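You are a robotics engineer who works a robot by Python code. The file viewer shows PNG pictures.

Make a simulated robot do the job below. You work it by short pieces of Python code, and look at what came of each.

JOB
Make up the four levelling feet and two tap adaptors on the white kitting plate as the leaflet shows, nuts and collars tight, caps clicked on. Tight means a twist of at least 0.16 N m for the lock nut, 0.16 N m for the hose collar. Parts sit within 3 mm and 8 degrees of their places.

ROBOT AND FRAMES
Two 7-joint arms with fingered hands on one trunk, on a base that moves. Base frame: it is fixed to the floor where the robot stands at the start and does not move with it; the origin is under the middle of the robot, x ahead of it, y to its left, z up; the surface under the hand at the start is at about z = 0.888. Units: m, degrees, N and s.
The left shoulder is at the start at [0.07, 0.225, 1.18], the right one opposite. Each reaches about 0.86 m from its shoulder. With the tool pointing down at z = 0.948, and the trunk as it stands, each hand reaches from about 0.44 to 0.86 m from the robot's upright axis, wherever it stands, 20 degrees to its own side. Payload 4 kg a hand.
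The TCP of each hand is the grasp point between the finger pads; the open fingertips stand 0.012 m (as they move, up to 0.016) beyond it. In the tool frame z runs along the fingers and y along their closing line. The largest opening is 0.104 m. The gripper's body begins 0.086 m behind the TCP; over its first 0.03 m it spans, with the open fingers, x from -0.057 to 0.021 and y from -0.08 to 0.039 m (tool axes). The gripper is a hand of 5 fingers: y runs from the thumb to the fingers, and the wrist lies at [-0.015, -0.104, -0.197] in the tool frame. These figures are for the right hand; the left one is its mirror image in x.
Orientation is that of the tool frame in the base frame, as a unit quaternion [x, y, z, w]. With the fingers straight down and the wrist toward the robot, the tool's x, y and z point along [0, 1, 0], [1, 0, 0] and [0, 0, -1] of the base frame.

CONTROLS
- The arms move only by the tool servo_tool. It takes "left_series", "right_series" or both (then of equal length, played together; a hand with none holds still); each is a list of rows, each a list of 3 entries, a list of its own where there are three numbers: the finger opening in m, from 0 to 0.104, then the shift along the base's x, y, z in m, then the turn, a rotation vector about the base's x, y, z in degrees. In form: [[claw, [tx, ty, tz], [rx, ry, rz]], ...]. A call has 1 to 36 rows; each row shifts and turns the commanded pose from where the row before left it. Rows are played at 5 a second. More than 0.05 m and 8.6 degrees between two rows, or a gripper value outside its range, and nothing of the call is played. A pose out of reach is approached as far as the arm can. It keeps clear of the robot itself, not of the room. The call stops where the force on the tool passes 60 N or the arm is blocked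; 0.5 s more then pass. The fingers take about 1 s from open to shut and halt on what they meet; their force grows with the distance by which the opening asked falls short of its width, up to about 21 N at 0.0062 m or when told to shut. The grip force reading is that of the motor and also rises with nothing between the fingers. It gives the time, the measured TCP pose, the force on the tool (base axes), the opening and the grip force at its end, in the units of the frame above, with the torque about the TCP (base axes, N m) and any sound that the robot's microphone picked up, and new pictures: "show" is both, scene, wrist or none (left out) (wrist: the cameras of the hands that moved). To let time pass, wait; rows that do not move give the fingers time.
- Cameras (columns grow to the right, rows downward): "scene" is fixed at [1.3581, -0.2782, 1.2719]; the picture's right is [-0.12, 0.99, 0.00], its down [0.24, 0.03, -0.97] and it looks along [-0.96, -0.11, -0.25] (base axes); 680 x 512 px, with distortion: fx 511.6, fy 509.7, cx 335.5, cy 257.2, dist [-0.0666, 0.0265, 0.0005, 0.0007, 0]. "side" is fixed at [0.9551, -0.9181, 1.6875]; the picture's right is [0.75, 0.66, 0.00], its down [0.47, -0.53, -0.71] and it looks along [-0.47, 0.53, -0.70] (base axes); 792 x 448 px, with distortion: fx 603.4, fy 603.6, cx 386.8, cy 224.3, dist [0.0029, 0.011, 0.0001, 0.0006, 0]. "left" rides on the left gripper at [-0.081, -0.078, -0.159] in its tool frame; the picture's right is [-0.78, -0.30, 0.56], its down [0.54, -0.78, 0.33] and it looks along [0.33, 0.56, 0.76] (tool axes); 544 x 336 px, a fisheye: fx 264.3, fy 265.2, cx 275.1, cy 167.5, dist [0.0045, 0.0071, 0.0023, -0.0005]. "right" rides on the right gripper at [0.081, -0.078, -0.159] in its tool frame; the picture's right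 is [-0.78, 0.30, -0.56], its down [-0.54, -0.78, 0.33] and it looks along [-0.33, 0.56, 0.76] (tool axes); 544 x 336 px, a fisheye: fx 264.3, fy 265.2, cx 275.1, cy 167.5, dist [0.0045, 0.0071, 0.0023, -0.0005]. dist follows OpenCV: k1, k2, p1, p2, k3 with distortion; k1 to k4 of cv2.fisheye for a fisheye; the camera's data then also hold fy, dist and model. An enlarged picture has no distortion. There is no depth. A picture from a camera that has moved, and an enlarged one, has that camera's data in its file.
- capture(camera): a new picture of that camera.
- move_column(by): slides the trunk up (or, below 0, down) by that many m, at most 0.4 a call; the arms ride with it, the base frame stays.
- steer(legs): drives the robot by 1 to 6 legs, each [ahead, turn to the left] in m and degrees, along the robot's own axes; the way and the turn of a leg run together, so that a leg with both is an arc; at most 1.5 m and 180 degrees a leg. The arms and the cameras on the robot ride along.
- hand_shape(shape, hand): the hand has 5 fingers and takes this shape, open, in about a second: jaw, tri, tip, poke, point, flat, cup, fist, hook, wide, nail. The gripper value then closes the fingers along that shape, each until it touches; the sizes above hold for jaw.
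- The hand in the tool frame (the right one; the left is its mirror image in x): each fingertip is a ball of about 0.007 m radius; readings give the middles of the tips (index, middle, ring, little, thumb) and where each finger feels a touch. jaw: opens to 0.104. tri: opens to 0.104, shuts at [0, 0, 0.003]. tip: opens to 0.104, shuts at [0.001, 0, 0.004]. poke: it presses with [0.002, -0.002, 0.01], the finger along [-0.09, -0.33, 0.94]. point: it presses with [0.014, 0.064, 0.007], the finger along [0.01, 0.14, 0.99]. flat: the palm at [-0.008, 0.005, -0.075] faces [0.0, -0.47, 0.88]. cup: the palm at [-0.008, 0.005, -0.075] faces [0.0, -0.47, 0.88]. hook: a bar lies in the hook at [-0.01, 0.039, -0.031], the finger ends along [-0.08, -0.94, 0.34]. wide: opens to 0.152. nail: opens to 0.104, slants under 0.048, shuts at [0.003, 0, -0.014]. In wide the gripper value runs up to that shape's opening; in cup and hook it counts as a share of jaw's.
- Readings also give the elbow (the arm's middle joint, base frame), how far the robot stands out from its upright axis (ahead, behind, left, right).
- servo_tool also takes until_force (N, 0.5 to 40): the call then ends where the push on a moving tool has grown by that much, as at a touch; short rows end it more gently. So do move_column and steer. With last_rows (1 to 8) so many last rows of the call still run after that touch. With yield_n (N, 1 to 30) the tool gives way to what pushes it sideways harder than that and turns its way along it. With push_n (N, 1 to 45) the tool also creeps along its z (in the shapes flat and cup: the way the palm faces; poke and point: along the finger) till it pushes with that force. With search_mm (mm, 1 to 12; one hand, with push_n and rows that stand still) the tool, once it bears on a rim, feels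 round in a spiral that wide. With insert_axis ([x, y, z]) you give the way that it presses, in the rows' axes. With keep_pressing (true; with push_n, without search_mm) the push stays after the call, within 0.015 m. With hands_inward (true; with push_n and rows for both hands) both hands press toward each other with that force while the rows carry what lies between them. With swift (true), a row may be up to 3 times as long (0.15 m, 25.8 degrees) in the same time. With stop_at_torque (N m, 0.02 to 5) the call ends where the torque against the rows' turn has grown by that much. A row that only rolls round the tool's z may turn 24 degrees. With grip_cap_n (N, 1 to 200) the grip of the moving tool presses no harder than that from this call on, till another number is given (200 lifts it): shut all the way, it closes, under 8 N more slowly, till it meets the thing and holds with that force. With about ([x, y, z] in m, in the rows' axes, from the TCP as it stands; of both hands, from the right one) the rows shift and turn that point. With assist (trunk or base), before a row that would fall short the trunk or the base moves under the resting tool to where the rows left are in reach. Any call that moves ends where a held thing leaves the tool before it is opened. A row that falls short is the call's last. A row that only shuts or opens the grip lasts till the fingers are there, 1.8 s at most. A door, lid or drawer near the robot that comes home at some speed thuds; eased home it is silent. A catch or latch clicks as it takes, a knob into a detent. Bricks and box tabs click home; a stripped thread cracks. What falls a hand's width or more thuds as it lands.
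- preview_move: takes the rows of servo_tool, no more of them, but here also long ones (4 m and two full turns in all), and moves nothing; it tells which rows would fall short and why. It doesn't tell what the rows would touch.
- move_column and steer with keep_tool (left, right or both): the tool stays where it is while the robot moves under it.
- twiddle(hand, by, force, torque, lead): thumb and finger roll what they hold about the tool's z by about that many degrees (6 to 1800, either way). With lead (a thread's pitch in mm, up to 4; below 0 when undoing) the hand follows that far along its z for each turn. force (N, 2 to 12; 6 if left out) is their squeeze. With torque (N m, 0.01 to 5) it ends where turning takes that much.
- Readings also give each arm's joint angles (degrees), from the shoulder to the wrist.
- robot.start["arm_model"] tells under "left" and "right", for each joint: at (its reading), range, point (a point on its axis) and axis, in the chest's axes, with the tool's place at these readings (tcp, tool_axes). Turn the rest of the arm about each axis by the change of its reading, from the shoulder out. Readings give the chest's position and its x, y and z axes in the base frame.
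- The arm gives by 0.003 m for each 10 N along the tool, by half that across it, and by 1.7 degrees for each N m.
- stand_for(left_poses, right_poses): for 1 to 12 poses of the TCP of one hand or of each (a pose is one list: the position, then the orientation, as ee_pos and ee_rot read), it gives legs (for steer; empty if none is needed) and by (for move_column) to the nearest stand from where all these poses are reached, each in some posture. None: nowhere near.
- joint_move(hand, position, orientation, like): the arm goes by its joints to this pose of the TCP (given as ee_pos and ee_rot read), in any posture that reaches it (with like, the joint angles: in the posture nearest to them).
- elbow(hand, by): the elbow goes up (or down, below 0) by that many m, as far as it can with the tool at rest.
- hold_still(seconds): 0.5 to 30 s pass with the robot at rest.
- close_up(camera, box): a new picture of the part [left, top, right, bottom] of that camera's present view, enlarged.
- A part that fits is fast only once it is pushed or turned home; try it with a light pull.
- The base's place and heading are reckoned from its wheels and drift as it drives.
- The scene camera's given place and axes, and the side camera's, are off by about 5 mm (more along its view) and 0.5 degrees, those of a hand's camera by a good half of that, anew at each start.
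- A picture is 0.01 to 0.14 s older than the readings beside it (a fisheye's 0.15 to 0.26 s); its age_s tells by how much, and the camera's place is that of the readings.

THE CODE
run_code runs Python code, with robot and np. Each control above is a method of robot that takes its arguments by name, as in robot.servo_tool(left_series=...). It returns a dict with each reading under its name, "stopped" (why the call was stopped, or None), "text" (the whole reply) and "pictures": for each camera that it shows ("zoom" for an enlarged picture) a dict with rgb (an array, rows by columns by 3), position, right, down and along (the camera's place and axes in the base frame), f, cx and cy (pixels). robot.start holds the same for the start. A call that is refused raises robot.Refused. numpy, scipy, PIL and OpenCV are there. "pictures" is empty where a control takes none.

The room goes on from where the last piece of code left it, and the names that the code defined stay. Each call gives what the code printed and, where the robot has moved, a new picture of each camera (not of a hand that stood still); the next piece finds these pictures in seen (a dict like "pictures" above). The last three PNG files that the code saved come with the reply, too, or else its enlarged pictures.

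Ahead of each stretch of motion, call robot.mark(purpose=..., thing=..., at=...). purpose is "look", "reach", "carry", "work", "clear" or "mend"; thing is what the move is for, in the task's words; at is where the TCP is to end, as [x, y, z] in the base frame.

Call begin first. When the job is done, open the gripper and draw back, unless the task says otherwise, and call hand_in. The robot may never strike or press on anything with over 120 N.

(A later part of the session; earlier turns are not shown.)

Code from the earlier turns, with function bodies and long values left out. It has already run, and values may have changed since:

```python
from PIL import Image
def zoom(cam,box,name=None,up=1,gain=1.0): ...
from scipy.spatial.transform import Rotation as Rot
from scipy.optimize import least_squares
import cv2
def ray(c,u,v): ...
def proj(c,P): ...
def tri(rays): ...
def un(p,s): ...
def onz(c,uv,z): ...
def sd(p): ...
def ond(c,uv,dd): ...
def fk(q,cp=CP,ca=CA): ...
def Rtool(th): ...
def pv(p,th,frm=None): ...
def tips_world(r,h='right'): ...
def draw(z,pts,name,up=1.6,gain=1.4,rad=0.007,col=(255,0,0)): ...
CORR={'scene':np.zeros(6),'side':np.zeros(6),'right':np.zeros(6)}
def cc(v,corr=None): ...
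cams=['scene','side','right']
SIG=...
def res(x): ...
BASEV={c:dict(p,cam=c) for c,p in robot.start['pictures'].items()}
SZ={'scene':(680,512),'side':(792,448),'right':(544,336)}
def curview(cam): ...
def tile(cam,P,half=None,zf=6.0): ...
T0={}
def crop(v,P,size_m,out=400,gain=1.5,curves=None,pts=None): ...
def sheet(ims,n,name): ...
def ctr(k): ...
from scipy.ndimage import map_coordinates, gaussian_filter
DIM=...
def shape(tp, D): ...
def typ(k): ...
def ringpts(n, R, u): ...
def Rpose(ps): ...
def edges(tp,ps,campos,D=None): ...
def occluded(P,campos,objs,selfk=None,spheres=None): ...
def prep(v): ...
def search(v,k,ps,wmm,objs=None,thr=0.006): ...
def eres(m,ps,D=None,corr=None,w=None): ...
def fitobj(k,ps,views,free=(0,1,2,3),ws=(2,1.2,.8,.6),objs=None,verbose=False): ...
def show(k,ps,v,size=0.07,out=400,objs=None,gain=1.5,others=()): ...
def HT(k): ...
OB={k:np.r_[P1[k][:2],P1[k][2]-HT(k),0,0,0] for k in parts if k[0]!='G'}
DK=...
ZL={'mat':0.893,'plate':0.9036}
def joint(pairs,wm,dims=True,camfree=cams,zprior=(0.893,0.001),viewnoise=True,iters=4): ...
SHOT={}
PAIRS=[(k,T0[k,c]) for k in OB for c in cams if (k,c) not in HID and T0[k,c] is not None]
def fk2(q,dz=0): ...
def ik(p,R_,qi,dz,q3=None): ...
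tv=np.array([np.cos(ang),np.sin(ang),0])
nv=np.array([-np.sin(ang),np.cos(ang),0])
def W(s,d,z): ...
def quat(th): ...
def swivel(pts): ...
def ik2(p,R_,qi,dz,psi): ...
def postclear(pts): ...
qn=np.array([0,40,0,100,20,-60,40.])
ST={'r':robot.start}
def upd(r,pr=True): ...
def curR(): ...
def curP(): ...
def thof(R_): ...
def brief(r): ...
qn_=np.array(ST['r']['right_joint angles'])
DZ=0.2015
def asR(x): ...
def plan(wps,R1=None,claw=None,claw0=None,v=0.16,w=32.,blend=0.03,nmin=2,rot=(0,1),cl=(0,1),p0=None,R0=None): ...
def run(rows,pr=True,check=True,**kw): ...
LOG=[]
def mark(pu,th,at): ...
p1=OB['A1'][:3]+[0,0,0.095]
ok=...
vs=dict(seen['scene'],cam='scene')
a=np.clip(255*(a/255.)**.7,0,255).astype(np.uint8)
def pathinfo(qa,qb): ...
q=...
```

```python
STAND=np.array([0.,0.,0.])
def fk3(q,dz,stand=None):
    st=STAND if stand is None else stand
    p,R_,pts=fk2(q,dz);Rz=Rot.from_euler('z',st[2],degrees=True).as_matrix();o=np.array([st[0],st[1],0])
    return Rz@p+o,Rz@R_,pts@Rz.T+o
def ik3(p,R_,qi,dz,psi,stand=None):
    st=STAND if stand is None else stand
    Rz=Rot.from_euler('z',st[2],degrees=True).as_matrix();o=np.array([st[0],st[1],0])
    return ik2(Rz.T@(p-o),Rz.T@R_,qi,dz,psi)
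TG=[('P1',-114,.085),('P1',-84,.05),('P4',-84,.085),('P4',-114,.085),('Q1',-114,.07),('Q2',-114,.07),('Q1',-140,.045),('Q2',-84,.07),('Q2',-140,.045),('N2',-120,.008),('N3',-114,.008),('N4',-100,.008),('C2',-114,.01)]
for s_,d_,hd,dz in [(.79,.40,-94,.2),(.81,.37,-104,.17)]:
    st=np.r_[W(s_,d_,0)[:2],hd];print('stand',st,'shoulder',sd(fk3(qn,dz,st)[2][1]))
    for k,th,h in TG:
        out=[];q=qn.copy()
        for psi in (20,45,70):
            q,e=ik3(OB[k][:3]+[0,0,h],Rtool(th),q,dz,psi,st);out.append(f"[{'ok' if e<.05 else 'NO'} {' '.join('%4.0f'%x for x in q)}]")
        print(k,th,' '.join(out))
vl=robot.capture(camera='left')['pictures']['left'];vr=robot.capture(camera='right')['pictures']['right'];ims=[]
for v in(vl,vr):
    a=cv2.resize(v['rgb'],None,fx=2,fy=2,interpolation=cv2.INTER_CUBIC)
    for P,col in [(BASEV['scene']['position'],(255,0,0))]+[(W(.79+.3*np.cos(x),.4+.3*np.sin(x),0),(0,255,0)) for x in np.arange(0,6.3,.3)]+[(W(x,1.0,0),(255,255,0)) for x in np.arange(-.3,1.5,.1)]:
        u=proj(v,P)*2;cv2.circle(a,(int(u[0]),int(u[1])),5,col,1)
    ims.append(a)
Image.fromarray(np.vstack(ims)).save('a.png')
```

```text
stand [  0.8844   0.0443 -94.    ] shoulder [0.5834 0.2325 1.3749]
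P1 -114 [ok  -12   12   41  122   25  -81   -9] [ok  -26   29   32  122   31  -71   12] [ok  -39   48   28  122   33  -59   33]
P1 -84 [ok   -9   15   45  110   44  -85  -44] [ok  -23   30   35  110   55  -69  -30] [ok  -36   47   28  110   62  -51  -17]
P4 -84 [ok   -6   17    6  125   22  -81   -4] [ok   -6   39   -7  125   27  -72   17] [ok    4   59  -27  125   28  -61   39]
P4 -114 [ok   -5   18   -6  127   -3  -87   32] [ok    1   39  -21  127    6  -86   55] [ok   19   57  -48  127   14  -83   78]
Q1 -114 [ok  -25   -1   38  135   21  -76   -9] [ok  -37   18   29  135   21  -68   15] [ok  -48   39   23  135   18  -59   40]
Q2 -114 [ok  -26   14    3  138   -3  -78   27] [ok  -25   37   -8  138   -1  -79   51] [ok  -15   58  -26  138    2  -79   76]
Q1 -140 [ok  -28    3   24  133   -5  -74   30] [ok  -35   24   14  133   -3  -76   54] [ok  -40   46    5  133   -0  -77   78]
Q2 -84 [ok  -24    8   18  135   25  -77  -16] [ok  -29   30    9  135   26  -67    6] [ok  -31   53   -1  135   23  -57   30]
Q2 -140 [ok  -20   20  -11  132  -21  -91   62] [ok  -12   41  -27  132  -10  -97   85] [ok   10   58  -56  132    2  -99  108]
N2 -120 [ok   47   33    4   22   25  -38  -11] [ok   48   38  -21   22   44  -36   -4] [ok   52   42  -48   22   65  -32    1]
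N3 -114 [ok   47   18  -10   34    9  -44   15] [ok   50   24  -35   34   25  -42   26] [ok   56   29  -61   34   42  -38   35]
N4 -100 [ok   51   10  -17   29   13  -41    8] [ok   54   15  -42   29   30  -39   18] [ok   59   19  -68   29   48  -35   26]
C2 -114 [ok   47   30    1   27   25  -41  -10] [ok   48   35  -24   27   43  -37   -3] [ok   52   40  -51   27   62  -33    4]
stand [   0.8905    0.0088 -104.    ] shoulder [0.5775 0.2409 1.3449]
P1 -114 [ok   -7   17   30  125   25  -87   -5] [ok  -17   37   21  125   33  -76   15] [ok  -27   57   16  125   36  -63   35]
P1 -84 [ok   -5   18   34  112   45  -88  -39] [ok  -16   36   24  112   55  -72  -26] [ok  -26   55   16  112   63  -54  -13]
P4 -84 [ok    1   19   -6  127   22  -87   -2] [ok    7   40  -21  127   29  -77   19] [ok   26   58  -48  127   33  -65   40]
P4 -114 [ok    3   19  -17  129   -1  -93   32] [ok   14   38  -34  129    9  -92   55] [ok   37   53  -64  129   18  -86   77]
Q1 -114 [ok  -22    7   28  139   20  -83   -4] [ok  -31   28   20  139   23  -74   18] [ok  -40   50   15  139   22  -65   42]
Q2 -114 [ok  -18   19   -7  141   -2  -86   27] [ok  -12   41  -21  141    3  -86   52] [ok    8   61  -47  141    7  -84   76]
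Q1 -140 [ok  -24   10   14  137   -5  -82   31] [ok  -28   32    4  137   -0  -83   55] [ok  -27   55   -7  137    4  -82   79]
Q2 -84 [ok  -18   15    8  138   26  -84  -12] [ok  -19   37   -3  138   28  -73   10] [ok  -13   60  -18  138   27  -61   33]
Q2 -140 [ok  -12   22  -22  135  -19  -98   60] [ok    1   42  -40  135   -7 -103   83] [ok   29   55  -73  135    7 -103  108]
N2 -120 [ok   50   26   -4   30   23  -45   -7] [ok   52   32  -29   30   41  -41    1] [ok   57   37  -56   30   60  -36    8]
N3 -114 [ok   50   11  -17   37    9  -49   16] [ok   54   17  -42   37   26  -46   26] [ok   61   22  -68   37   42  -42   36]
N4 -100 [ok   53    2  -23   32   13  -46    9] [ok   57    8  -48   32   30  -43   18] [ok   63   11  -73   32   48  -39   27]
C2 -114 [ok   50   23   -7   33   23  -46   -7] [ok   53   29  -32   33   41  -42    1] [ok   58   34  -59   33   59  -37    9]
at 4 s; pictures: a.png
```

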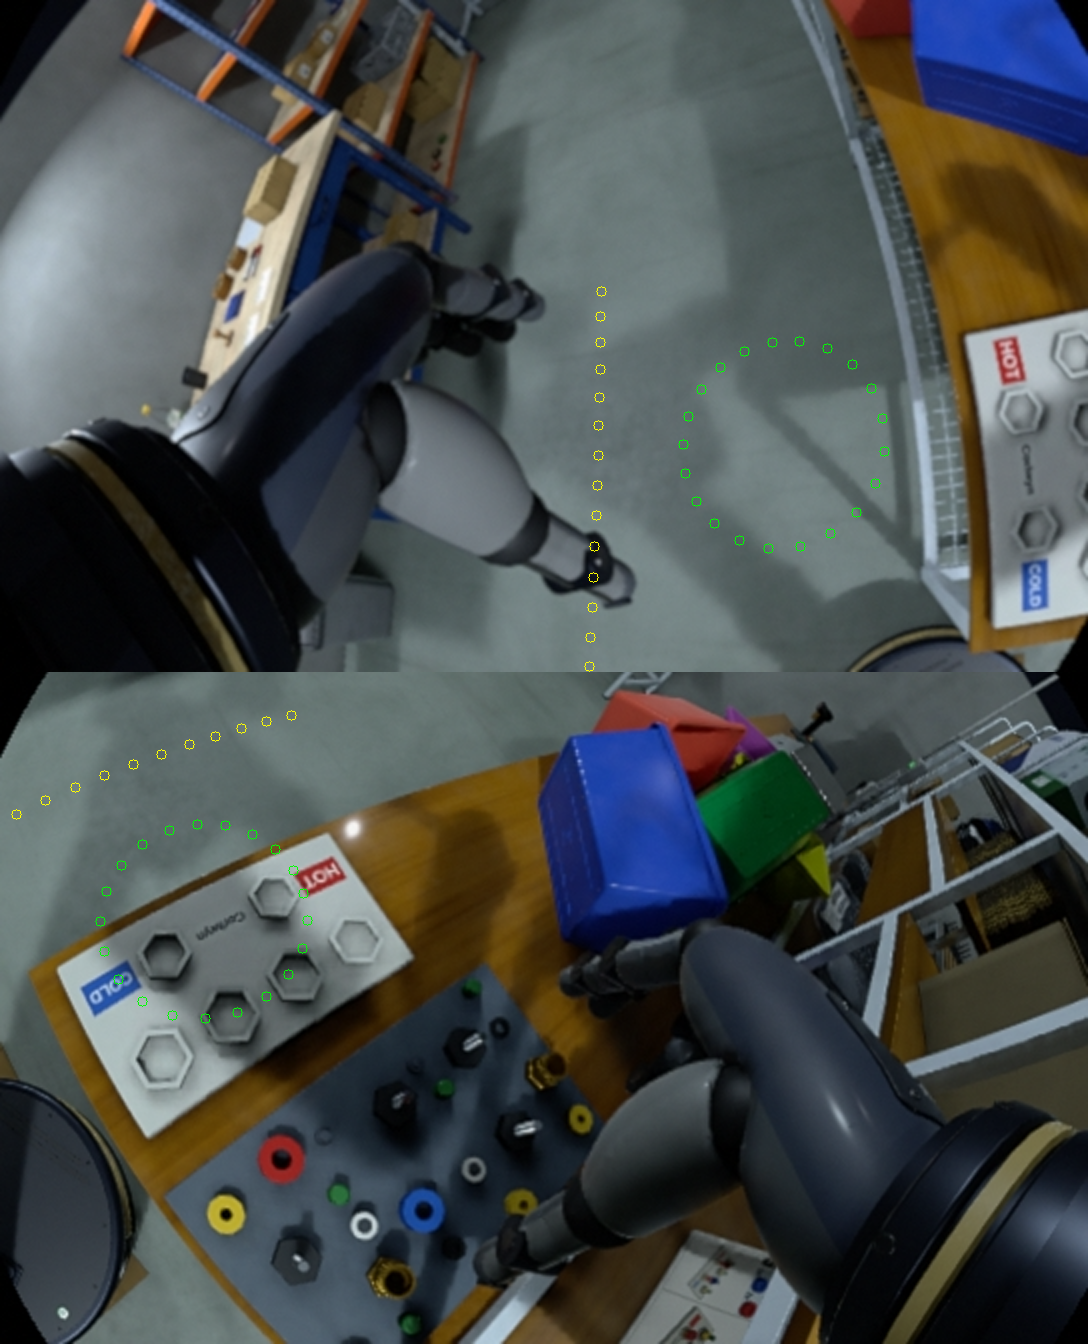

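```python
def simlegs(legs,n=25):
    x=np.array([0.,0.,0.]);out=[x.copy()]
    for L,a in legs:
        for i in range(n):
            h=np.radians(x[2]+a/n/2);x+=[L/n*np.cos(h),L/n*np.sin(h),a/n];out.append(x.copy())
    return np.array(out)
goal=np.r_[W(.78,.392,0)[:2],-92]
def mk(v,a0): return [[-.13,0],[0,a0],[v[0],v[1]],[v[2],-92-a0-v[1]]]
for a0,L2 in [(50,.2),(55,.25),(60,.3),(60,.2)]:
    s=least_squares(lambda v:simlegs(mk([v[0],v[1],L2],a0))[-1][:2]-goal[:2],[.9,-70],x_scale=[.1,10]);legs=mk([s.x[0],s.x[1],L2],a0);T=simlegs(legs)
    cl=[];cb=[];cc_=[];hd=[]
    for st in T:
        pp,RR,pts=fk3(qn_,DZ,st);cl.append(postclear(pts));b=sd(np.r_[st[:2],0]);cb.append(np.hypot(max(.372-b[0],0),max(b[1]-.03,0)))
        lh=Rot.from_euler('z',st[2],degrees=True).apply([.68,0,0])[:2]+st[:2];cc_.append(np.linalg.norm(lh-[1.358,-.278]));hd.append(sd(pp)[1])
    print(np.round(legs,3).tolist(),'post %.3f base-bench %.3f cam %.3f hand d %.3f'%(min(cl),min(cb),min(cc_),min(hd)))
```

```text
[[-0.13, 0.0], [0.0, 50.0], [0.994, -74.804], [0.2, -67.196]] post 0.077 base-bench 0.362 cam 0.032 hand d -0.342
[[-0.13, 0.0], [0.0, 55.0], [0.987, -79.258], [0.25, -67.742]] post 0.077 base-bench 0.362 cam 0.059 hand d -0.342
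[[-0.13, 0.0], [0.0, 60.0], [0.981, -83.579], [0.3, -68.421]] post 0.077 base-bench 0.362 cam 0.083 hand d -0.342
[[-0.13, 0.0], [0.0, 60.0], [1.053, -93.944], [0.2, -58.056]] post 0.077 base-bench 0.362 cam 0.050 hand d -0.342
at 4 s; pictures: none, as the robot has not moved
```

```python
a0,L2=62,.42
s=least_squares(lambda v:simlegs(mk([v[0],v[1],L2],a0))[-1][:2]-goal[:2],[.9,-70],x_scale=[.1,10]);legs=mk([s.x[0],s.x[1],L2],a0);T=simlegs(legs)
legs=np.round(legs,3).tolist();print(legs)
print(min(np.linalg.norm(Rot.from_euler('z',st[2],degrees=True).apply([.68,0,0])[:2]+st[:2]-[1.358,-.278]) for st in T), max(sd(np.r_[st[:2],0])[1] for st in T))
mark('reach','kitting plate and parts',W(.44,-.12,1.207))
r=upd(robot.steer(legs=legs));print(r['text'])
```

```text
[[-0.13, 0.0], [0.0, 62.0], [0.905, -75.059], [0.42, -78.941]]
0.11234816060513356 0.582637802487453
t 17.0 stop: None | p [0.409, -0.2999, 1.2056] th -89.8 tilt [-0.34  0.46] F [0.6, 0.3, 0.2] M [0.0, 0.02, 0.01] w 0.1019 gf 0.1
   q [57.5, 116.0, -64.0, 123.7, 89.8, -43.9, 15.3] elbow sd [0.286  0.2402 1.46  ] chest [0.8866, 0.0792, 1.3822]
   > cut short: leg 3, 4
clock: 17.0
left_ee_pos: [0.8827, -0.5288, 1.3452]
left_ee_rot: [1.0, 0.006, 0.006, 0.005]
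left_ft_force: [0.3, -0.8, -1.4]
left_moment: [-0.04, 0.01, 0.0]
left_grip_width: 0.1037
left_finger_force: 0.1
left_shape: jaw
left_fingertips: [[-0.005, 0.0568, 0.0028], [0.0114, 0.0585, 0.0048], [0.0275, 0.0605, 0.0008], [0.0429, 0.057, -0.0189], [-0.0001, -0.0592, 0.0018]]
left_joint angles: [85.5, 4.9, -53.5, 81.1, 40.9, -107.1, 53.7]
left_elbow: [1.1314, -0.3141, 1.3692]
right_ee_pos: [0.409, -0.2999, 1.2056]
right_ee_rot: [1.0, 0.002, -0.003, -0.004]
right_ft_force: [0.6, 0.3, 0.2]
right_moment: [0.0, 0.02, 0.01]
right_grip_width: 0.1019
right_finger_force: 0.1
right_shape: tri
right_fingertips: [[0.0089, 0.0575, 0.0026], [-0.0091, 0.0591, 0.0041], [-0.0248, -0.0078, -0.0553], [-0.0356, -0.0089, -0.0614], [-0.0004, -0.0601, 0.001]]
right_joint angles: [57.5, 116.0, -64.0, 123.7, 89.8, -43.9, 15.3]
right_elbow: [0.3589, 0.1032, 1.46]
trunk travel left (down, up): [-0.878, 0.062]
robot x, y, heading: [0.8869, 0.0824, -89.1]
stands out: [0.685, 0.27, 0.311, 0.595]
chest position: [0.8866, 0.0792, 1.3822]
chest axes: [[0.0138, -0.9999, -0.0003], [0.9999, 0.0138, 0.0003], [-0.0003, -0.0003, 1.0]]
cut short: leg 3, 4
at 17 s; pictures: scene, right, left, side
```

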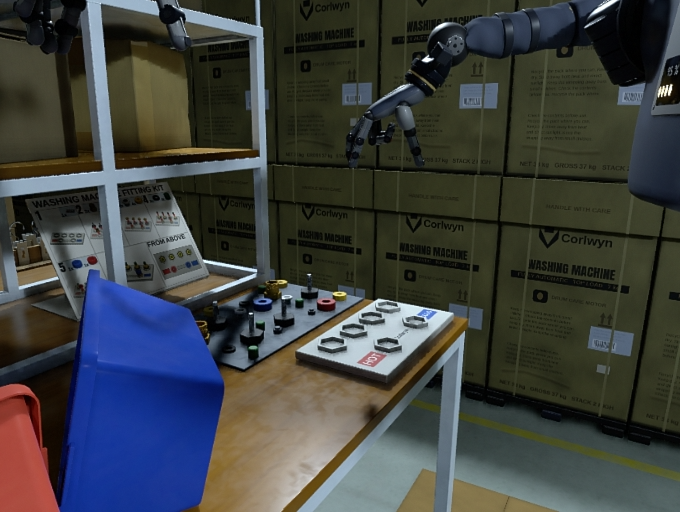

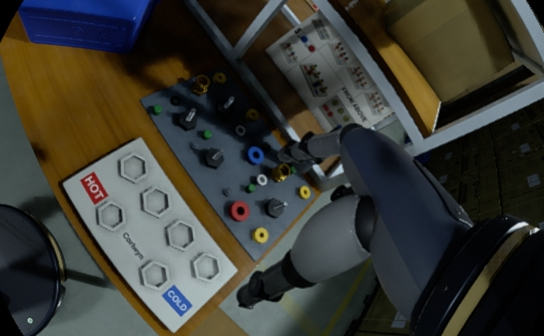

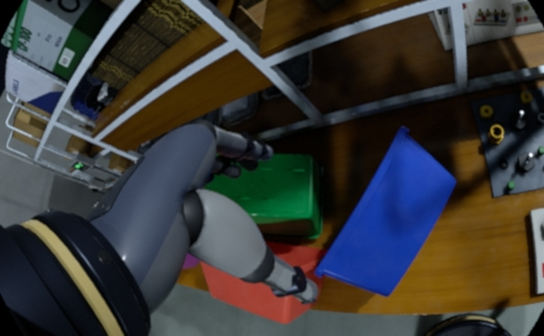

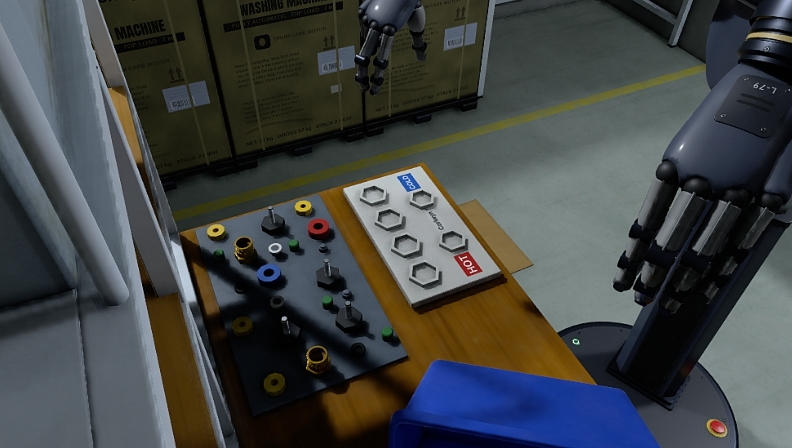

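```python
vr=curview('right')
pk={'P4':(133,167),'P3':(155,202),'P2':(180,234),'P1':(205,266),'Q2':(110,216),'Q1':(154,274),'R':(239,211),'B':(255,155),'N1':(261,235),'N2':(305,192)}
C0=np.array([.45,-.43,0])
def Gm(g):
    Rz=Rot.from_euler('z',g[2]).as_matrix();return Rz,C0-Rz@C0+[g[0],g[1],0]
def f(g):
    Rz,o=Gm(g);return np.concatenate([proj(cc(vr),Rz@(OB[k][:3]+[0,0,HT(k)])+o)-uv for k,uv in pk.items()])
s=least_squares(f,np.zeros(3));g=s.x;print(g[:2],np.degrees(g[2]),np.abs(s.fun).max())
GW=[np.eye(3),np.zeros(3)]
def xf(v,Rz,o):
    v['position']=Rz@v['position']+o
    for a in('right','down','along'): v[a]=Rz@v[a]
def applyG(g):
    global tv,nv,O0
    Rz,o=Gm(g);GW[1]=Rz@GW[1]+o;GW[0]=Rz@GW[0]
    for k in OB: OB[k][:3]=Rz@OB[k][:3]+o;OB[k][3]+=g[2]
    for v in list(T0.values())+[BASEV['scene'],BASEV['side']]:
        if v is not None: xf(v,Rz,o)
    tv=Rz@tv;nv=Rz@nv;O0=Rz@O0+o
O0=np.zeros(3)
def sd(p): p=np.asarray(p)-O0;return np.array([p@tv,p@nv,p[2]])
def W(s,d,z): return O0+tv*s+nv*d+np.array([0,0,z])
applyG(g)
NSHOT=[0]
def shot():
    NSHOT[0]+=1;v=curview('right');v['shot']=NSHOT[0];return v
def tile(cam,P,half=None,zf=6.0):
    v=BASEV[cam]; uv=proj(cc(v),P); W_,H=SZ[cam]
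    if cam=='right': hw=hh=(half if half else 45)
    else: hw,hh=W_/zf/2,H/zf/2
    if not(0<uv[0]<W_ and 0<uv[1]<H): return None
    u=np.clip(uv[0],hw,W_-hw);w=np.clip(uv[1],hh,H-hh)
    z=dict(robot.close_up(camera=cam,box=[float(u-hw),float(w-hh),float(u+hw),float(w+hh)])['pictures']['zoom'],cam=cam)
    if cam!='right': xf(z,*GW)
    else: z['shot']=v.get('shot',0)
    z['sph']=handsph()
    return z
def handsph():
    r=ST['r'];R_=curR();p=curP();T=np.array(r['right_fingertips']);S=[]
    base=np.array([[.012,.025,-.085],[-.011,.028,-.088],[-.03,.025,-.085],[-.048,.02,-.08],[.006,-.03,-.075]])
    for i in range(5):
        mid=(T[i]+base[i])/2+([0,.012,0] if i<4 else [0,-.003,0])
        for u in np.linspace(0,1,14):
            S.append((p+R_@((1-u)**2*T[i]+2*u*(1-u)*(mid*2-(T[i]+base[i])/2)+u*u*base[i]),(.0085+.004*min(1,u*3))+(.008*u if i==4 else 0)))
    for z_,y_ in[(-.09,0),(-.11,-.02),(-.13,-.04),(-.16,-.07)]: S.append((p+R_@np.array([-.015,y_,z_]),.04))
    return S
def htile(k,ps=None):
    ps=OB[k] if ps is None else ps;P=ps[:3]+[0,0,HT(k)/2];dist=np.linalg.norm(P-cc(BASEV['right'])['position'])
    return tile('right',P,half=max(22,264*(0.04 if typ(k) in 'FAPQK' else .03)/dist))
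shot()
T1={k:htile(k) for k in OB}
ks=[k for k in OB if T1[k] is not None]
def planar(pairs,wms):
    for wm in wms:
        ms=[search(v,k,OB[k],wm,OB) for k,v in pairs];ws=[cc(m['v']) for m in ms]
        def f(g):
            Rz,o=Gm(g);return np.concatenate([eres(m,np.r_[Rz@OB[m['k']][:3]+o+[0,0,g[3]],OB[m['k']][3]+g[2],0,0],w=w) for m,w in zip(ms,ws)])
        s=least_squares(f,np.zeros(4),loss='cauchy',f_scale=wm*2,x_scale=.001);print(s.x[:2]*1e3,np.degrees(s.x[2]),s.x[3]*1e3,np.median(np.abs(s.fun)));applyG(s.x[:3])
planar([(k,T1[k]) for k in ks],(2.5,1.5,1))
sheet([show(k,OB[k],T1[k],.07,330,OB) for k in ['P1','P4','Q1','Q2','F1','F2','F3','A1','A2','R']],5,'a.png')
print('robot in bench frame',sd(np.r_[ST['r']['robot x, y, heading'][:2],0]))
```

```text
[-0.0149  0.0067] -0.3366155344468363 1.3038860551573066
[-0.3954 -0.0557] -0.14117728548747263 0.40518548045491387 2.834725102567126
[-0.4579 -0.1567] 0.0221149246094352 -0.019510974772380847 1.4758436456686712
[-0.2544 -0.1244] 0.010225724290349146 -0.06101540691184387 1.1076341300538117
robot in bench frame [0.7889 0.4381 0.    ]
at 17 s; pictures: a.png
```

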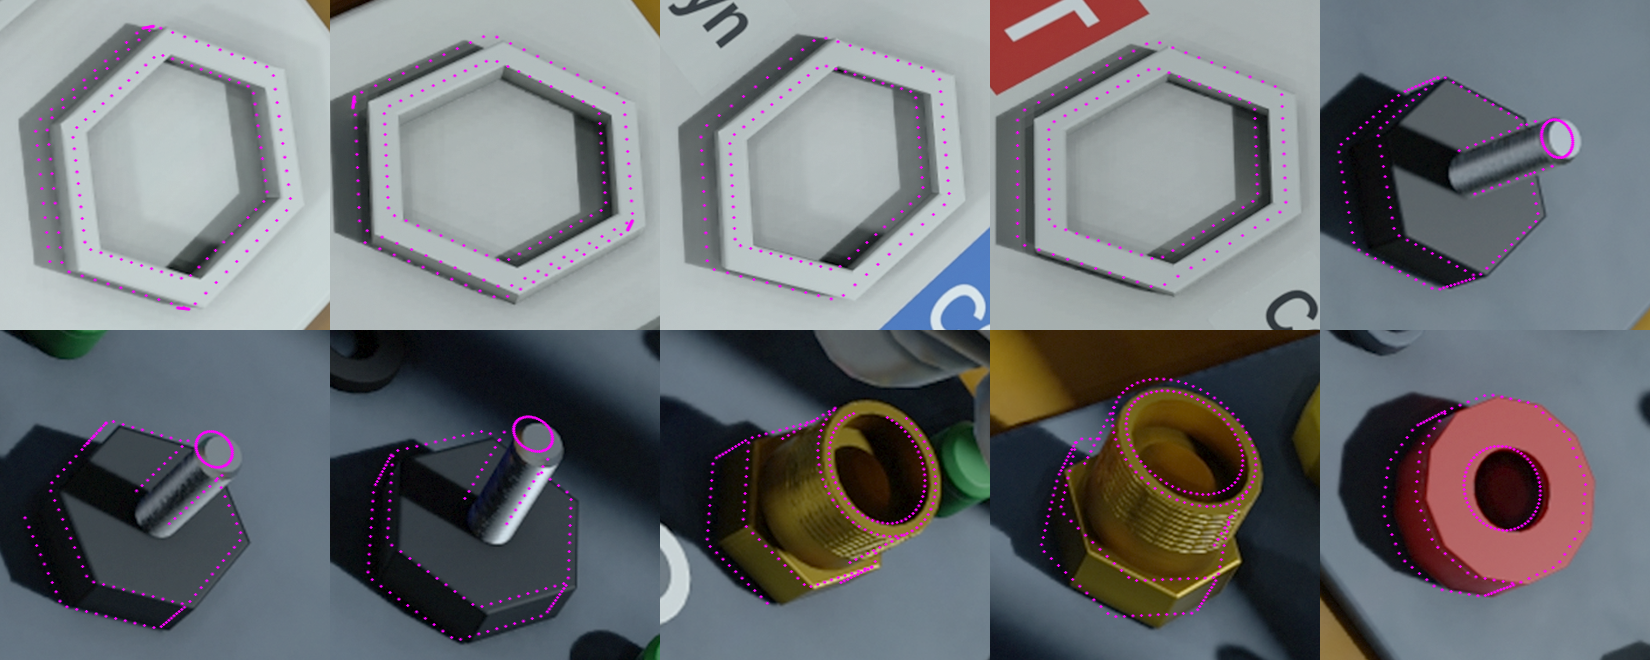

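```python
def coarse(k,ps,v,rng=.005,objs=None,step=.0005):
    """image-plane shift search on oriented gradient; returns pixel shift"""
    w=cc(v);P,T,V=edges(typ(k),ps,w['position']);V=V&~occluded(P,w['position'],dict(objs or {},**{k:ps}),k,v.get('sph'))
    P,T=P[V],T[V]
    if len(P)<20: return None
    uv=proj(w,P);tg=proj(w,P+T*1e-4)-uv;tg/=np.linalg.norm(tg,axis=1)[:,None]+1e-12;nr=np.stack([-tg[:,1],tg[:,0]],1)
    pxm=w['f']/((ps[:3]-w['position'])@w['along']);sg=max(1.2,step*pxm*.7)
    g=np.stack([gaussian_filter(x,sg) for x in prep(v)]);gy,gx=np.gradient(g,axis=(1,2))
    o=np.arange(-rng,rng+1e-9,step)*pxm;S=np.stack(np.meshgrid(o,o),-1).reshape(-1,2)
    Q=np.round(uv[None]+S[:,None]).astype(int);H_,W_=g.shape[1:];ok=(Q[...,0]>=0)&(Q[...,0]<W_)&(Q[...,1]>=0)&(Q[...,1]<H_)
    X=np.clip(Q[...,0],0,W_-1);Y=np.clip(Q[...,1],0,H_-1)
    sc=(np.sqrt(np.linalg.norm(gx[:,Y,X]*nr[:,0]+gy[:,Y,X]*nr[:,1],axis=0))*ok).sum(1)
    return S[sc.argmax()],pxm,sc.max()
ob=[]
for k in ks:
    c=coarse(k,OB[k],T1[k],.007,OB)
    if c is None: continue
    P=OB[k][:3]+[0,0,HT(k)*.7];ob.append((k,proj(cc(T1[k]),P)+c[0],c[1]));print(k,(c[0]/c[1]*1e3).round(1),end='; ')
def f(g):
    Rz,o=Gm(g);return np.concatenate([(proj(cc(T1[k]),Rz@(OB[k][:3]+[0,0,HT(k)*.7])+o+[0,0,g[3]])-uv)/pxm*1e3 for k,uv,pxm in ob])
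s=least_squares(f,np.zeros(4),loss='cauchy',f_scale=.5,x_scale=.001);print('\n',s.x*1e3,s.fun.round(1))
```

```text
F1 [ 2. -0.]; F2 [2. 1.]; F3 [2.  1.5]; F4 [1.5 1. ]; N1 [ 2. -0.]; N2 [ 1. -0.]; N3 [1. 1.]; N4 [1.  1.5]; R [2.  0.5]; B [1.5 0.5]; C1 [2.  0.5]; C3 [2. 1.]; C4 [2.  1.5]; S1 [1.5 0.5]; S2 [1.5 1. ]; W1 [1.  0.5]; W2 [2.  1.5]; A1 [1.  0.5]; A2 [1.5 2. ]; P1 [ 3. -0.]; P2 [3.  0.5]; P3 [3. 1.]; P4 [3.  1.5]; Q1 [3.5 0.5]; Q2 [3.5 1. ]; 
 [-2.5378 -0.8865  3.7577 -1.2316] [-0.3  0.1 -0.   0.1 -0.   0.1 -0.1  0.3  0.  -0.1  0.2 -0.2  0.2 -0.1  0.2 -0.1  0.1 -0.2  0.   0.2 -0.2 -0.1 -0.2  0.2  0.1  0.3  0.1 -0.1 -0.  -0.   0.3
  0.1 -0.2  0.2  0.4 -0.2  0.  -0.4 -0.2 -0.  -0.1  0.  -0.1  0.  -0.1 -0.  -0.  -0.3  0.   0.1]
at 17 s; pictures: none, as the robot has not moved
```

```python
applyG(s.x[:3])
def joint(pairs,wm,dims=True,camfree=cams,zprior=(0.893,0.001),iters=3,sn=(.05,.0003)):
    ms=[search(v,k,OB[k],wm,OB) for k,v in pairs if v is not None];ms=[m for m in ms if len(m['idx'])>15]
    ks=sorted({m['k'] for m in ms});idx={};x=[];sig=[];x0=[]
    def add(n,val,s,mu=None): idx[n]=len(x);x.append(val);sig.append(s);x0.append(val if mu is None else mu)
    for c in cams:
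        for i in range(6): add((c,i),CORR[c][i],SIG[c][i]*(1 if c=='right' else 2) if c in camfree else 1e-7,0 if c in camfree else None)
    for d in DIM: add(d,DIM[d],.002 if dims else 1e-7)
    add('mat',ZL['mat'],zprior[1],zprior[0]);add('plate',ZL['plate'],.01)
    for k in ks:
        for i in(0,1,3): add((k,i),OB[k][i],.02 if i<3 else .3)
    for sh in sorted({m['v'].get('shot',0) for m in ms if m['v']['cam']=='right'}):
        for i in range(6): add(('shot',sh,i),SHOT.get(sh,np.zeros(6))[i],(np.radians(sn[0]) if i<3 else sn[1])*(20 if sh==0 else 1),0)
    x=np.array(x);sig=np.array(sig);x0=np.array(x0)
    def one(m,x):
        k=m['k'];c=m['v']['cam'];ps=np.array([x[idx[k,0]],x[idx[k,1]],x[idx['plate' if k[0] in 'PQ' else 'mat']],x[idx[k,3]],0,0])
        co=x[idx[c,0]:idx[c,0]+6]
        if c=='right': j=idx['shot',m['v'].get('shot',0),0];co=co+x[j:j+6]
        return eres(m,ps,{d:x[idx[d]] for d in DK[typ(k)]},co)/max(1,m['pxm']/4500)
    for it in range(iters):
        H=np.diag(1/sig**2);g=(x-x0)/sig**2;al=[]
        for m in ms:
            k=m['k'];c=m['v']['cam']
            J_=[idx[c,i] for i in range(6)]+([idx[d] for d in DK[typ(k)]] if dims else [])+[idx['plate' if k[0] in 'PQ' else 'mat']]+[idx[k,i] for i in(0,1,3)]
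            r=one(m,x);J=[]
            for j in J_:
                xx=x.copy();xx[j]+=1e-6;J.append((one(m,xx)-r)/1e-6)
            if c=='right': J_=J_+[idx['shot',m['v'].get('shot',0),i] for i in range(6)];J=J+J[:6]
            J=np.array(J).T;wt=1/(1+(r/max(.5,wm*.8))**2)/1.5**2
            H[np.ix_(J_,J_)]+=J.T@(J*wt[:,None]);g[J_]+=J.T@(wt*r);al.append(r)
        x=x-np.linalg.solve(H,g)
    for c in cams: CORR[c]=x[idx[c,0]:idx[c,0]+6].copy()
    for d in DIM: DIM[d]=x[idx[d]]
    ZL['mat']=x[idx['mat']];ZL['plate']=x[idx['plate']]
    for k in ks: OB[k]=np.array([x[idx[k,0]],x[idx[k,1]],ZL['plate' if k[0] in 'PQ' else 'mat'],x[idx[k,3]],0,0])
    for n in idx:
        if n[0]=='shot' and n[2]==0: SHOT[n[1]]=x[idx[n]:idx[n]+6].copy()
    C=np.sqrt(np.diag(np.linalg.inv(H)))
    print('med res',np.median(np.abs(np.concatenate(al))).round(3),'sd hand cam',(C[idx['right',3]:idx['right',3]+3]*1e3).round(2))
def cc(v,corr=None):
    k=CORR[v['cam']] if corr is None else corr
    if corr is None and v['cam']=='right': k=k+SHOT.get(v.get('shot',0),0)
    M=np.stack([v['right'],v['down'],v['along']],1)
    U,_,Vt=np.linalg.svd(M);M=U@Vt
    M2=M@Rot.from_rotvec(k[:3]).as_matrix()
    o=dict(v);o['position']=v['position']+M@k[3:];o['right'],o['down'],o['along']=M2[:,0],M2[:,1],M2[:,2];return o
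PAIRS+=[(k,T1[k]) for k in ks]
for wm in(1.0,.6,.5): joint(PAIRS,wm)
def rep():
    for c in cams: print(c,np.degrees(CORR[c][:3]),CORR[c][3:]*1000)
    for sh in SHOT: print('shot',sh,np.degrees(SHOT[sh][:3]),SHOT[sh][3:]*1e3)
    print({d:round(float(v)*1e3,2) for d,v in DIM.items()},ZL)
rep()
for k in OB: print(k,OB[k][:3],np.degrees(OB[k][3]).round(1))
sheet([show(k,OB[k],T1[k],.07,330,OB) for k in ['P1','P4','Q1','Q2','F1','F2','F3','F4','A1','A2']],5,'a.png')
def fk2(q,dz=0):
    p,R_,pts=fk(q);return p+[0,0,dz],R_,pts+[0,0,dz]
STAND=np.array(ST['r']['robot x, y, heading']);DZ=ST['r']['chest position'][2]-1.1855
qn_=np.array(ST['r']['right_joint angles']);print(fk3(qn_,DZ)[0],curP(),sd(fk3(qn_,DZ)[2][1]))
for k,th,h in TG:
    q,e=ik3(OB[k][:3]+[0,0,h],Rtool(th),qn,DZ,35);print(k,th,q.round(0),round(e,2))
```

```text
med res 0.264 sd hand cam [2.05 1.96 2.49]
med res 0.233 sd hand cam [2.05 1.96 2.49]
med res 0.231 sd hand cam [2.05 1.96 2.49]
scene [-0.3006 -0.3166 -0.1091] [-1.9642  1.3449  5.2187]
side [-0.2589  0.0184 -0.1664] [-2.9836  2.904  -1.2997]
right [ 0.3002 -0.0714  0.198 ] [-0.5378 -0.0693 -0.5553]
shot 0 [-0.0624 -0.0671 -0.0093] [-1.3204  0.0515 -0.28  ]
shot 1 [ 0.0085 -0.0018  0.0055] [-0.0021 -0.0008 -0.0049]
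{'Faf': 37.91, 'Fh': 16.11, 'Fr': 4.9, 'FH': 52.04, 'Frt': 3.95, 'Aaf': 34.02, 'Ah': 14.14, 'Ar': 15.02, 'AH': 37.39, 'Ari': 12.26, 'NR': 16.04, 'Nh': 11.93, 'Nri': 5.3, 'KR': 20.05, 'Kh': 15.98, 'Kri': 8.87, 'Cr': 8.96, 'Ch': 16.97, 'Crt': 6.95, 'Sr': 11.6, 'SH': 16.05, 'Sh': 4.07, 'Sri': 6.92, 'Srb': 7.84, 'Wr': 11.51, 'Wh': 5.01, 'Wri': 5.88, 'Po': 49.25, 'Pi': 39.26, 'Ph': 8.11, 'Qo': 45.24, 'Qi': 35.19} {'mat': np.float64(0.893018832976322), 'plate': np.float64(0.9047680150003566)}
F1 [ 0.2573 -0.4672  0.893 ] 5.1
F2 [ 0.4233 -0.4892  0.893 ] 20.1
F3 [ 0.5107 -0.5287  0.893 ] 57.6
F4 [ 0.4597 -0.6134  0.893 ] 63.6
N1 [ 0.2643 -0.3988  0.893 ] 8.7
N2 [ 0.1931 -0.5481  0.893 ] 36.8
N3 [ 0.3927 -0.6482  0.893 ] 23.5
N4 [ 0.5087 -0.6822  0.893 ] 28.4
R [ 0.3278 -0.4197  0.893 ] 34.4
B [ 0.3456 -0.5522  0.893 ] -2.6
C1 [ 0.325  -0.4773  0.893 ] -0.8
C2 [ 0.2454 -0.5807  0.893 ] 4.4
C3 [ 0.4608 -0.5269  0.893 ] 1.3
C4 [ 0.5747 -0.5085  0.893 ] 7.3
S1 [ 0.3101 -0.5076  0.893 ] -1.4
S2 [ 0.4023 -0.5832  0.893 ] -2.5
W1 [ 0.3264 -0.5982  0.893 ] -3.6
W2 [ 0.5569 -0.5567  0.893 ] 13.0
A1 [ 0.2772 -0.5472  0.893 ] -12.7
A2 [ 0.5344 -0.6185  0.893 ] 48.3
P1 [ 0.3453 -0.2904  0.9048] 5.7
P2 [ 0.4111 -0.3201  0.9048] 5.8
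P3 [ 0.4769 -0.3497  0.9048] 5.8
P4 [ 0.5426 -0.3793  0.9048] 5.7
Q1 [ 0.4221 -0.237   0.9048] 5.8
Q2 [ 0.5317 -0.2865  0.9048] 5.8
[ 0.4089 -0.2982  1.2015] [ 0.409  -0.2999  1.2056] [0.6189 0.2801 1.3774]
P1 -114 [-17.  26.  41. 110.  33. -74.  -0.] 0.0
P1 -84 [-14.  28.  43.  97.  54. -74. -40.] 0.0
P4 -84 [ -6.  29.  10. 116.  32. -74.  -1.] 0.0
P4 -114 [ -4.  29.   0. 120.   9. -82.  37.] 0.0
Q1 -114 [-27.  13.  40. 126.  27. -72.   2.] 0.0
Q2 -114 [-24.  22.  12. 131.   8. -76.  30.] 0.0
Q1 -140 [-27.  15.  28. 125.   3. -75.  37.] 0.0
Q2 -84 [-23.  20.  24. 127.  35. -73. -11.] 0.0
Q2 -140 [-19.  26.  -1. 127.  -9. -88.  64.] 0.0
N2 -120 [ 54.  41. -33.   7.  66. -28. -16.] 4.26
N3 -114 [ 60.  24. -42.   7.  47. -28.   8.] 2.34
N4 -100 [ 62.  16. -51.   7.  57. -28.  -1.] 2.25
C2 -114 [ 56.  37. -36.   7.  68. -29. -19.] 3.74
at 17 s; pictures: a.png
```

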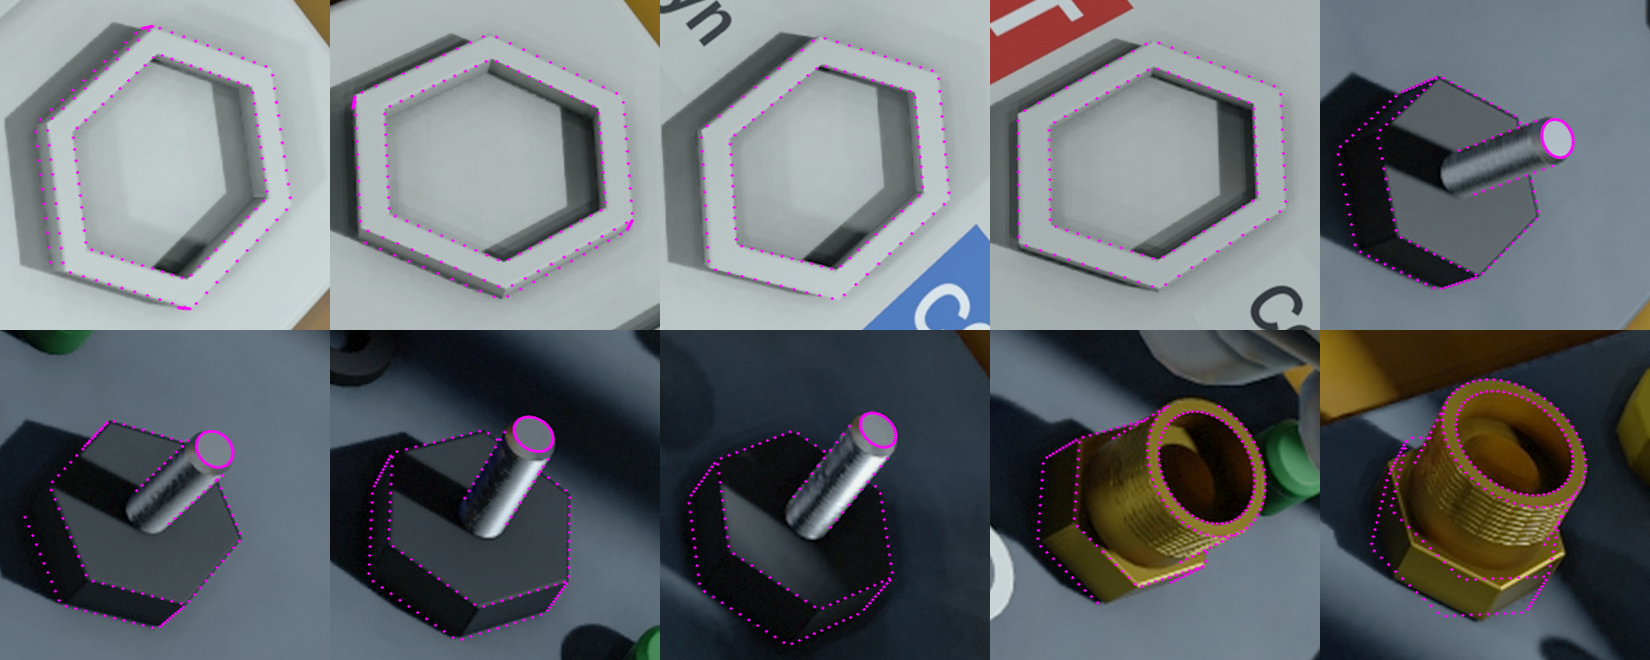

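```python
mark('reach','kitting plate and parts',curP()+[0,-.08,0])
r=upd(robot.steer(legs=[[0.08,0]]))
STAND=np.array(r['robot x, y, heading']);DZ=r['chest position'][2]-1.1815
qn_=np.array(r['right_joint angles']);print(STAND,fk3(qn_,DZ)[0],curP(),sd(fk3(qn_,DZ)[2][1]),sd(np.r_[STAND[:2],0]))
for k,th,h in TG:
    q,e=ik3(OB[k][:3]+[0,0,h],Rtool(th),qn,DZ,35);print(k,th,q.round(0),round(e,2))
for k,th in [('F2',-130),('A1',-114),('F1',-85)]:
  q,e=ik3(OB[k][:3]+[0,0,.13],Rtool(th),qn,DZ,35);print(k,q.round(0),e)
  for a in np.linspace(0,1,7):
    pp,RR,pts=fk3(qn_+(q-qn_)*a,DZ); print('  ',sd(pp).round(3),'cam',sd(pp+RR@[.081,-.078,-.159]).round(3),'el',sd(pts[3]).round(3),'wr',sd(pts[5]).round(3))
print(sd(r['left_ee_pos']),sd(r['left_elbow']))
```

```text
t 18.6 stop: None | p [0.4075, -0.3847, 1.2046] th -90.0 tilt [-0.46  0.92] F [0.4, -0.4, 0.0] M [0.04, 0.0, 0.02] w 0.1019 gf 0.0
   q [57.5, 115.9, -63.9, 123.7, 89.8, -43.9, 15.4] elbow sd [0.3326 0.1715 1.4594] chest [0.887, -0.0075, 1.3809]
[  0.8866   0.0025 -89.6   ] [ 0.406  -0.3747  1.2046] [ 0.4075 -0.3847  1.2046] [0.6501 0.2086 1.3801] [0.8258 0.3662 0.    ]
P1 -114 [-24.  17.  52. 118.  38. -75. -10.] 0.0
P1 -84 [-22.  20.  54. 103.  57. -79. -48.] 0.0
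P4 -84 [-20.  23.  20. 128.  33. -75.  -6.] 0.0
P4 -114 [-20.  25.   8. 132.   7. -80.  34.] 0.0
Q1 -114 [-32.   0.  52. 131.  35. -72. -14.] 0.0
Q2 -114 [-38.   9.  22. 140.   9. -69.  18.] 0.0
Q1 -140 [  87.  105. -147.  131.   -1.  -61.  121.] 2.89
Q2 -84 [-34.   6.  34. 135.  40. -73. -25.] 0.0
Q2 -140 [-36.  19.   5. 136. -14. -80.  60.] 0.0
N2 -120 [ 43.  43.  -1.  16.  47. -35. -22.] 0.0
N3 -114 [ 35.  30. -11.  46.  22. -46.  15.] 0.0
N4 -100 [ 38.  24. -19.  49.  24. -47.  11.] 0.0
C2 -114 [ 38.  40.  -1.  29.  42. -40. -16.] 0.0
F2 [  4.  33.  10. 108.  11. -86.  38.] 5.858713880237819e-14
   [ 0.542 -0.175  1.205] cam [ 0.586 -0.072  1.364] el [0.33  0.176 1.456] wr [ 0.488 -0.087  1.403]
   [ 0.592 -0.22   1.195] cam [ 0.638 -0.101  1.343] el [0.34  0.102 1.425] wr [ 0.548 -0.126  1.394]
   [ 0.644 -0.258  1.186] cam [ 0.688 -0.125  1.322] el [0.361 0.048 1.373] wr [ 0.6   -0.151  1.377]
   [ 0.681 -0.287  1.174] cam [ 0.727 -0.149  1.303] el [0.39  0.018 1.306] wr [ 0.636 -0.165  1.356]
   [ 0.689 -0.306  1.149] cam [ 0.747 -0.175  1.28 ] el [0.423 0.017 1.234] wr [ 0.65  -0.174  1.325]
   [ 0.662 -0.307  1.101] cam [ 0.74  -0.202  1.244] el [0.46  0.044 1.165] wr [ 0.644 -0.177  1.282]
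   [ 0.605 -0.272  1.023] cam [ 0.704 -0.219  1.182] el [0.499 0.096 1.108] wr [ 0.619 -0.168  1.22 ]
A1 [ 19.  43.  14.  72.  33. -67.   2.] 5.1056559182243625e-14
   [ 0.542 -0.175  1.205] cam [ 0.586 -0.072  1.364] el [0.33  0.176 1.456] wr [ 0.488 -0.087  1.403]
   [ 0.562 -0.255  1.23 ] cam [ 0.608 -0.125  1.367] el [0.338 0.111 1.43 ] wr [ 0.516 -0.143  1.418]
   [ 0.583 -0.324  1.251] cam [ 0.629 -0.176  1.368] el [0.355 0.059 1.389] wr [ 0.538 -0.189  1.424]
   [ 0.587 -0.378  1.253] cam [ 0.638 -0.224  1.361] el [0.38  0.023 1.338] wr [ 0.545 -0.229  1.414]
   [ 0.569 -0.414  1.221] cam [ 0.63  -0.268  1.334] el [0.41  0.004 1.28 ] wr [ 0.535 -0.262  1.382]
   [ 0.532 -0.422  1.144] cam [ 0.606 -0.3    1.277] el [0.445 0.005 1.22 ] wr [ 0.51  -0.283  1.318]
   [ 0.495 -0.385  1.023] cam [ 0.576 -0.307  1.182] el [0.482 0.025 1.163] wr [ 0.48  -0.281  1.22 ]
F1 [  8.  46.  30.  71.  58. -75. -40.] 1.563070675008372e-14
   [ 0.542 -0.175  1.205] cam [ 0.586 -0.072  1.364] el [0.33  0.176 1.456] wr [ 0.488 -0.087  1.403]
   [ 0.563 -0.249  1.234] cam [ 0.604 -0.117  1.371] el [0.338 0.112 1.434] wr [ 0.516 -0.142  1.425]
   [ 0.582 -0.309  1.256] cam [ 0.615 -0.159  1.375] el [0.354 0.062 1.395] wr [ 0.534 -0.188  1.437]
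   [ 0.581 -0.354  1.257] cam [ 0.609 -0.197  1.368] el [0.374 0.03  1.343] wr [ 0.528 -0.224  1.431]
   [ 0.551 -0.381  1.222] cam [ 0.581 -0.226  1.338] el [0.397 0.019 1.283] wr [ 0.496 -0.252  1.397]
   [ 0.499 -0.375  1.142] cam [ 0.533 -0.237  1.276] el [0.422 0.03  1.221] wr [ 0.443 -0.262  1.327]
   [ 0.445 -0.32   1.023] cam [ 0.477 -0.213  1.182] el [0.448 0.062 1.164] wr [ 0.381 -0.236  1.22 ]
[ 1.0736 -0.2004  1.3396] [1.2088 0.1026 1.3685]
at 19 s; pictures: scene, right, left, side
```

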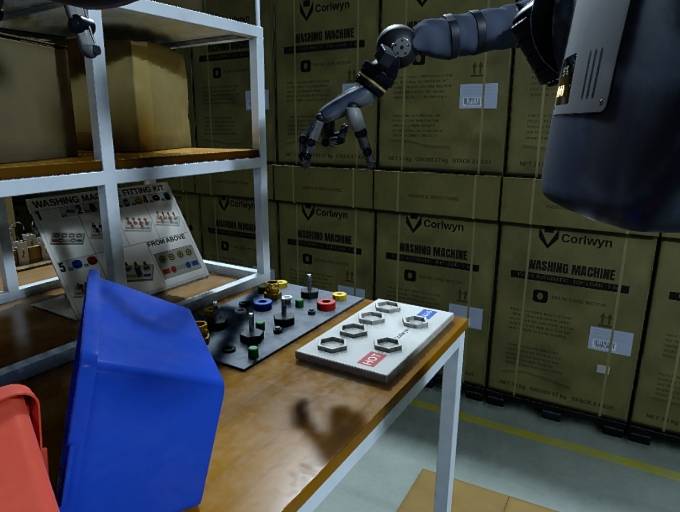

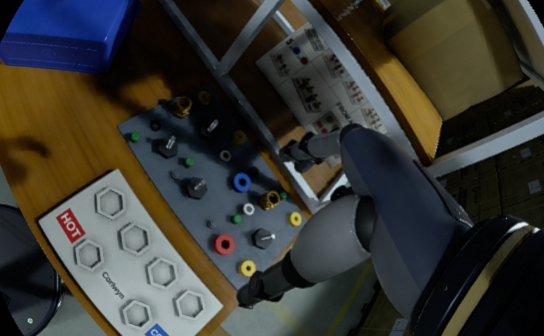

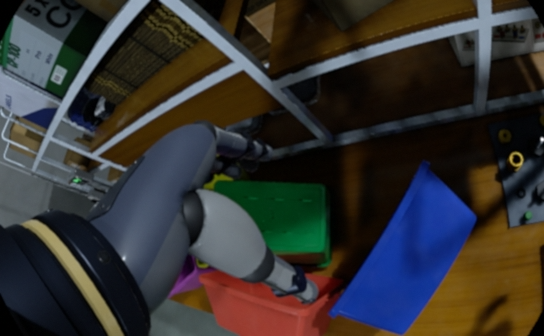

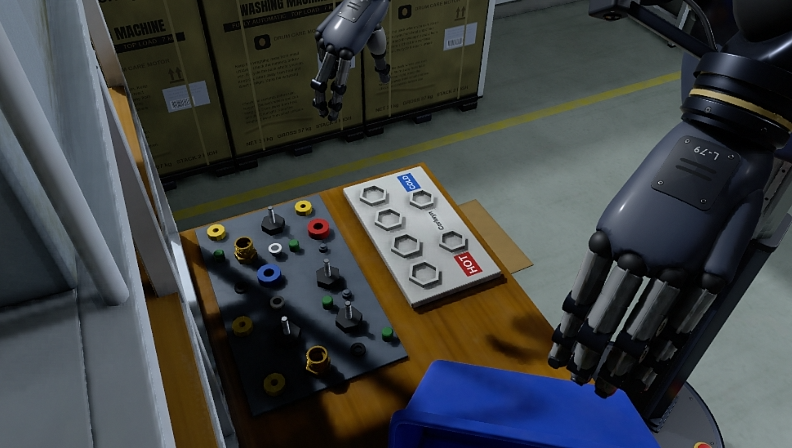

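```python
p=OB['F2'][:3]+[0,0,.12];q,e=ik3(p,Rtool(-130),qn,DZ,38)
mark('reach','levelling foot',OB['F2'][:3]+[0,0,.019])
r=upd(robot.joint_move(hand='right',position=list(map(float,p)),orientation=list(map(float,quat(-130))),like=list(map(float,q))))
print(p,r['chest axes'],r['robot x, y, heading'])
shot();T2={k:htile(k) for k in OB};ks=[k for k in OB if T2[k] is not None]
def drift(T,ks,rng=.005,apply=True):
    ob=[]
    for k in ks:
        c=coarse(k,OB[k],T[k],rng,OB)
        if c is None: continue
        P=OB[k][:3]+[0,0,HT(k)*.7];ob.append((k,proj(cc(T[k]),P)+c[0],c[1]))
    def f(g):
        Rz,o=Gm(g);return np.concatenate([(proj(cc(T[k]),Rz@(OB[k][:3]+[0,0,HT(k)*.7])+o+[0,0,g[3]])-uv)/pxm*1e3 for k,uv,pxm in ob])
    s=least_squares(f,np.zeros(4),loss='cauchy',f_scale=.5,x_scale=.001);print([o[0] for o in ob],s.x*1e3,np.median(np.abs(s.fun)));return s.x
g=drift(T2,ks,.008)
```

```text
t 22.1 stop: None | p [0.4226, -0.4885, 1.0126] th -130.0 tilt [0.19 0.18] F [-0.1, 0.0, -0.3] M [0.01, -0.01, -0.05] w 0.1019 gf 0.0
   q [2.5, 34.7, 8.7, 106.7, 12.1, -83.1, 40.2] elbow sd [0.4917 0.0986 1.1147] chest [0.8879, 0.001, 1.3826]
[ 0.4233 -0.4892  1.013 ] [[0.0105, -0.9999, -0.0002], [0.9999, 0.0105, 0.0001], [-0.0001, -0.0002, 1.0]] [0.8866, 0.0025, -89.6]
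['F2', 'F3', 'F4', 'N3', 'N4', 'B', 'C1', 'C3', 'C4', 'S1', 'S2', 'W1', 'W2', 'A1', 'A2'] [-0.7361  2.8585  0.7522  3.0722] 0.13536608673433287
at 22 s; pictures: scene, right, left, side, 171_zoom.png, 172_zoom.png, 173_zoom.png
```

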